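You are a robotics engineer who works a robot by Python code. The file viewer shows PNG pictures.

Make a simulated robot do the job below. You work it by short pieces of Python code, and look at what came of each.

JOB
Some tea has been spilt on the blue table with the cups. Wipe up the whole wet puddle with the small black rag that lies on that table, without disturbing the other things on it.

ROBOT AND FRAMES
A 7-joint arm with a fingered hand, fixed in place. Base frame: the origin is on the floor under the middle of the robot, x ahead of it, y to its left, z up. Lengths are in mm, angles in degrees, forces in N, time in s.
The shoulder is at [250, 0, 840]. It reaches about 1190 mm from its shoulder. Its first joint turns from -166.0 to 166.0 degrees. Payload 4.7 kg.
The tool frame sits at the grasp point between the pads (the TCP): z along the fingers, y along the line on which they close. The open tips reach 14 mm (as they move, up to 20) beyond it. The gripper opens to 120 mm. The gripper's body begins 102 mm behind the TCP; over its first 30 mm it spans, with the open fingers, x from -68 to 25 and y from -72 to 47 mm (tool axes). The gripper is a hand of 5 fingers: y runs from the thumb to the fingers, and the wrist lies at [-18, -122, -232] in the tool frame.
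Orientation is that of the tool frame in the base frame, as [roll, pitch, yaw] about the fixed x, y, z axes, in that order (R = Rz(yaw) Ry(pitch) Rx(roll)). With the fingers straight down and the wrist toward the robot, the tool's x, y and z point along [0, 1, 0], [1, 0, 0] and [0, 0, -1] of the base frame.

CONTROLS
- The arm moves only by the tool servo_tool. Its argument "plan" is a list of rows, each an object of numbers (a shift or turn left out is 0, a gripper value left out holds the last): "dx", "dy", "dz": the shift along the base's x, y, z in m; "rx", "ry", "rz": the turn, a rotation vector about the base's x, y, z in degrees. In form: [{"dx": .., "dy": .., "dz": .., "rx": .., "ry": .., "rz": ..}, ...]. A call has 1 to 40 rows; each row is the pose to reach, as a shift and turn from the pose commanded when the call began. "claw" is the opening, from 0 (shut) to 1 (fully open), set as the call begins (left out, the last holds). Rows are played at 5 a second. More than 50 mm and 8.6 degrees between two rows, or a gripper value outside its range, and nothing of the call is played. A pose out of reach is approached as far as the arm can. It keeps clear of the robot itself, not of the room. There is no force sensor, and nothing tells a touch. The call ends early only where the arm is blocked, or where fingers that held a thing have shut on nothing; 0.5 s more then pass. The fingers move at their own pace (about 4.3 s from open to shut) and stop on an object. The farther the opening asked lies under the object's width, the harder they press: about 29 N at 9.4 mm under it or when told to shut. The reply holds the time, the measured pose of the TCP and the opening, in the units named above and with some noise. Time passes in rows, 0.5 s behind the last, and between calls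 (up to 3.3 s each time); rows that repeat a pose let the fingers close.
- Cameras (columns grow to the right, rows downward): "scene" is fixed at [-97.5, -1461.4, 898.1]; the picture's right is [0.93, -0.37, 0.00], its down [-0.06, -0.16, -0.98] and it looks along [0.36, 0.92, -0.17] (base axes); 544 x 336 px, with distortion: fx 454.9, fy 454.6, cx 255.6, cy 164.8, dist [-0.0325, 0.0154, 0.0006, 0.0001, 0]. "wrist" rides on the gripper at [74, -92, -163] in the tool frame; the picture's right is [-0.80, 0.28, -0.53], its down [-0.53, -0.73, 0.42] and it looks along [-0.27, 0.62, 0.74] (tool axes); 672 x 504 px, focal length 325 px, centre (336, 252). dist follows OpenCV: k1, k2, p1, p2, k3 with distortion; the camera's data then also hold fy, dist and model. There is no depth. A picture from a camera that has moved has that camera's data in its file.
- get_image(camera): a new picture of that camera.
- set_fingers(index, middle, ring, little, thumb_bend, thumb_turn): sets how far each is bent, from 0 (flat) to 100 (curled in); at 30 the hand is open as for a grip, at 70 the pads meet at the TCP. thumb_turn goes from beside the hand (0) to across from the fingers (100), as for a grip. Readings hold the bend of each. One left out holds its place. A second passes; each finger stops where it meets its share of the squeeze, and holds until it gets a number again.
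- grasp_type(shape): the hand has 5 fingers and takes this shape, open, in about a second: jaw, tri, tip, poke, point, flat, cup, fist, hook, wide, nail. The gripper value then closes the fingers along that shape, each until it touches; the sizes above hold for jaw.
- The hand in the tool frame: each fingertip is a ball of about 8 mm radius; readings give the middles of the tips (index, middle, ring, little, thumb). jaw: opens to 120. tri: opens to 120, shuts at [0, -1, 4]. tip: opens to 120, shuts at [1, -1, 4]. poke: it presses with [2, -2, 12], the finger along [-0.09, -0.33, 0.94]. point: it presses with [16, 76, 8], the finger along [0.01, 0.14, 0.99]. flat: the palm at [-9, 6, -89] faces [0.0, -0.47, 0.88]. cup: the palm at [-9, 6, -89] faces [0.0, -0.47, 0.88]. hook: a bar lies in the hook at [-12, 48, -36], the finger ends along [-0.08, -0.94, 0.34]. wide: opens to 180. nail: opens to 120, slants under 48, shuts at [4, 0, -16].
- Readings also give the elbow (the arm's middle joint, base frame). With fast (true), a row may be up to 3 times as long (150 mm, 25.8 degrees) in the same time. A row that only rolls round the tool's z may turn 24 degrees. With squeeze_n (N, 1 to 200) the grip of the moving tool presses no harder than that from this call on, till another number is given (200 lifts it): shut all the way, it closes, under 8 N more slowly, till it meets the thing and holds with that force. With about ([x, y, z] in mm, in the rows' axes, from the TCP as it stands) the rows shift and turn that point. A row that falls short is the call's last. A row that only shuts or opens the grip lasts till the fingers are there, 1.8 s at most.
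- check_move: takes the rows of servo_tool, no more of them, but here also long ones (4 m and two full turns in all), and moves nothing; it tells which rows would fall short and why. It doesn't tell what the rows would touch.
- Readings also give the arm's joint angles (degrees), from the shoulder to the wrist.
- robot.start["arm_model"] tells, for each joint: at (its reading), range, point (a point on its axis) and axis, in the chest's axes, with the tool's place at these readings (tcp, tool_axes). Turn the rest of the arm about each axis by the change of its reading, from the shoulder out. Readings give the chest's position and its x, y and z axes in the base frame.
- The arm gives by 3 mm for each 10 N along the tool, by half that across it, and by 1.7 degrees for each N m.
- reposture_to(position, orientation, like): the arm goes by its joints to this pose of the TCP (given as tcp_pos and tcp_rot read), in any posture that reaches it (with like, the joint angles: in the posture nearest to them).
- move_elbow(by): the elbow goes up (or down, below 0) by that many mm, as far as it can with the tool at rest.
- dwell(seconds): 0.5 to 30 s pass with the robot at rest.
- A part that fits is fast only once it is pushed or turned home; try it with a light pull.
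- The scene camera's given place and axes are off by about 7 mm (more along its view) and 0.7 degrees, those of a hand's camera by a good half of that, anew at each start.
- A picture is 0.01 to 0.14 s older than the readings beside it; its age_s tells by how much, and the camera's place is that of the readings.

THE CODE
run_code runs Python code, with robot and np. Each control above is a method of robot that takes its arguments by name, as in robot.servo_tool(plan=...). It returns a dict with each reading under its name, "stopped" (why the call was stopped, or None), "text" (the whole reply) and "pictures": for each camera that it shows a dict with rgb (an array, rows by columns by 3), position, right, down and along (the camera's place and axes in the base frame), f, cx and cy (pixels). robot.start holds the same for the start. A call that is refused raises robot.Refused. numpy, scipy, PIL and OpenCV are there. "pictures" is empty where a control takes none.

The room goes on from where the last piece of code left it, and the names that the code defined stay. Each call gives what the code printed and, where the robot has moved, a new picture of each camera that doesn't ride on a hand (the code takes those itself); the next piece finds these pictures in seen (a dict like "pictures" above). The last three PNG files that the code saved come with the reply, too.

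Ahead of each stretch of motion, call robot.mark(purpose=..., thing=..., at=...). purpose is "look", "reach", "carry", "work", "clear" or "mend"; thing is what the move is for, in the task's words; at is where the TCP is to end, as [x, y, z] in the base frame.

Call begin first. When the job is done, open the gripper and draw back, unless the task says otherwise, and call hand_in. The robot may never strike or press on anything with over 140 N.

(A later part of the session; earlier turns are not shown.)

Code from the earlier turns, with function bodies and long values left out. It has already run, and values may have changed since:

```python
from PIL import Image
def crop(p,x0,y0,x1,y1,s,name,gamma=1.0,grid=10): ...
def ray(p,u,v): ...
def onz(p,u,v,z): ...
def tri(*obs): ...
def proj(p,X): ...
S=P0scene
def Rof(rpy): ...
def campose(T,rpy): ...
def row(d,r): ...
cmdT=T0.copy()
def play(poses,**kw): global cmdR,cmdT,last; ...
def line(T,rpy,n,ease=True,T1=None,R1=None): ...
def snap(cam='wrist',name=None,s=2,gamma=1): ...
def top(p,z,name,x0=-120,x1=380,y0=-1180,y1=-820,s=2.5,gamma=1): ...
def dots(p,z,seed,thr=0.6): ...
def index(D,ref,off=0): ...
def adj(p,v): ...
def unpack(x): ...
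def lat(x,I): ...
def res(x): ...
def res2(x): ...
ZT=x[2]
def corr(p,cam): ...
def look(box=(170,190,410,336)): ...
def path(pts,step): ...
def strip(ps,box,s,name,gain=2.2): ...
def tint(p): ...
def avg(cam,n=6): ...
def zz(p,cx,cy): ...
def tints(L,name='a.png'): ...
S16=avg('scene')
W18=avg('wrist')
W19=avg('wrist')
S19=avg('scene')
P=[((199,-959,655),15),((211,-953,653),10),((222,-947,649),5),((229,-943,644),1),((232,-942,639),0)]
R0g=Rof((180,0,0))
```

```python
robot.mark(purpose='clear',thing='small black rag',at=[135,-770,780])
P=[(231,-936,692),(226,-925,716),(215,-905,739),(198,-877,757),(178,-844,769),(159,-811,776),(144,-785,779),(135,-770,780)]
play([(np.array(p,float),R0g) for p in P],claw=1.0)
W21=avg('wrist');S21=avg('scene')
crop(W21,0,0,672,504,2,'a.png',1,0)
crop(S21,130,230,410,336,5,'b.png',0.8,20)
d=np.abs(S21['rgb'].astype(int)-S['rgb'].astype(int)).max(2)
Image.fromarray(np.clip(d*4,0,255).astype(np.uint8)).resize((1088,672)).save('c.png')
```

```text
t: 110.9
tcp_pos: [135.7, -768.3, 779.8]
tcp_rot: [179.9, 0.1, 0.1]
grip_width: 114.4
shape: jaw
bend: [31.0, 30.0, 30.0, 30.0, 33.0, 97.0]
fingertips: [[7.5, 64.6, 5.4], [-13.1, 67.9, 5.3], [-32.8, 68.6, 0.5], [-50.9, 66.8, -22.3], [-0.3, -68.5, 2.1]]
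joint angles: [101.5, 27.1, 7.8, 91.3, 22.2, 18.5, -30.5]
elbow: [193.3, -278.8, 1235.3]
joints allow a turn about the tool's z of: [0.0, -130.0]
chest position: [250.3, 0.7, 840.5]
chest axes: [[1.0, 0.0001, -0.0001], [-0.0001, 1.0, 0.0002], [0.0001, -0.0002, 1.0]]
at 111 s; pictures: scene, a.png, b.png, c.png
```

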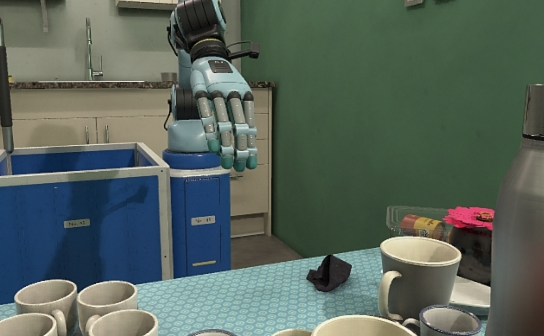

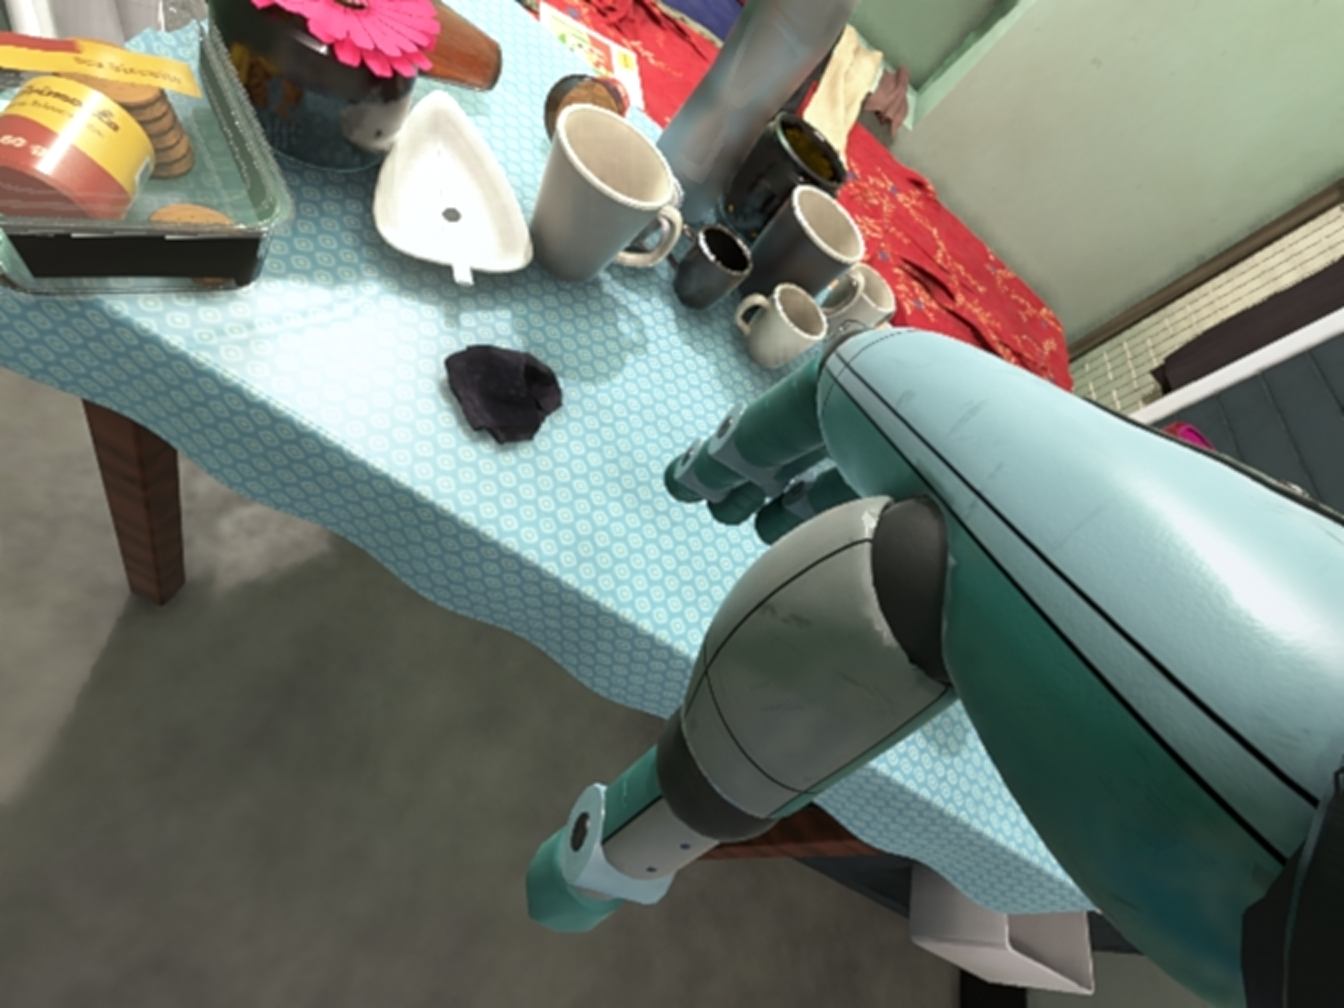

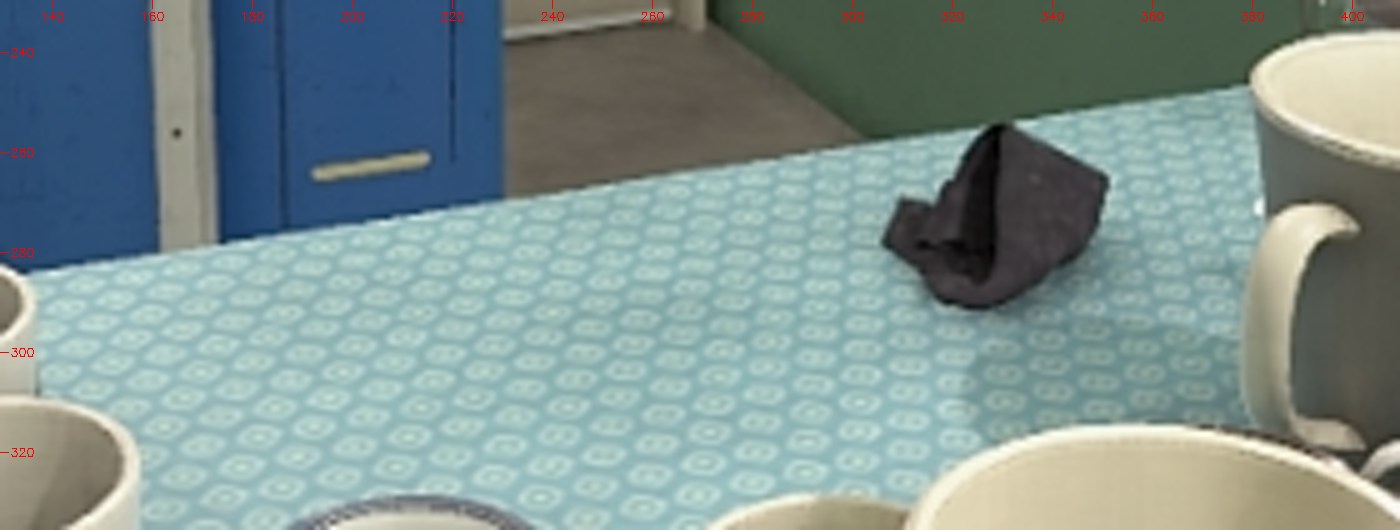

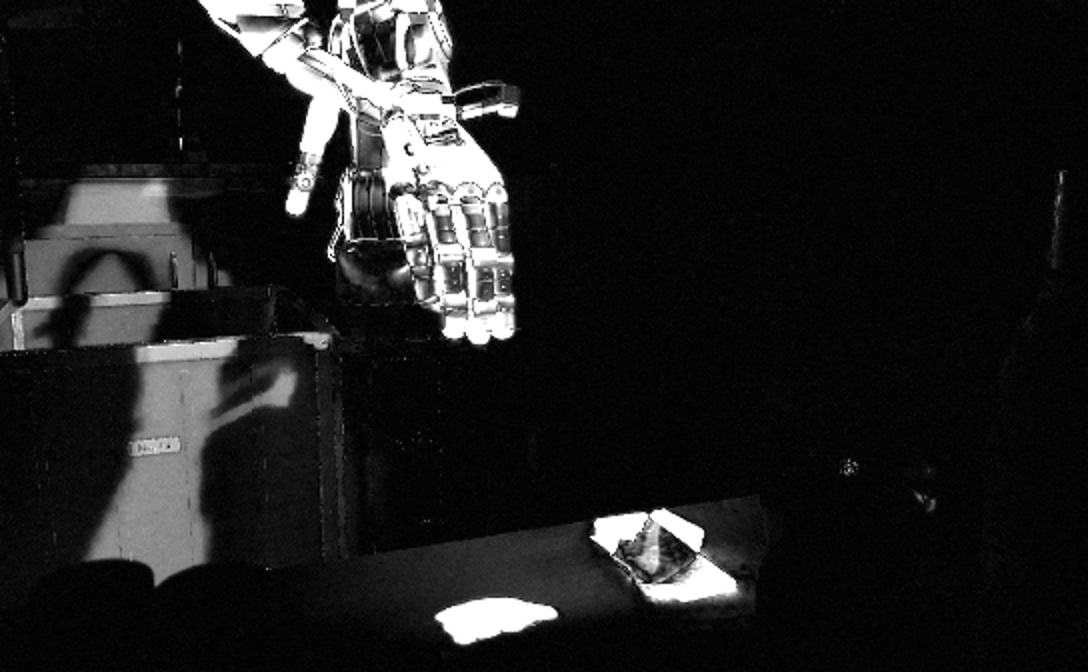

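Request:
hand_in()

```text
Handed in.
```

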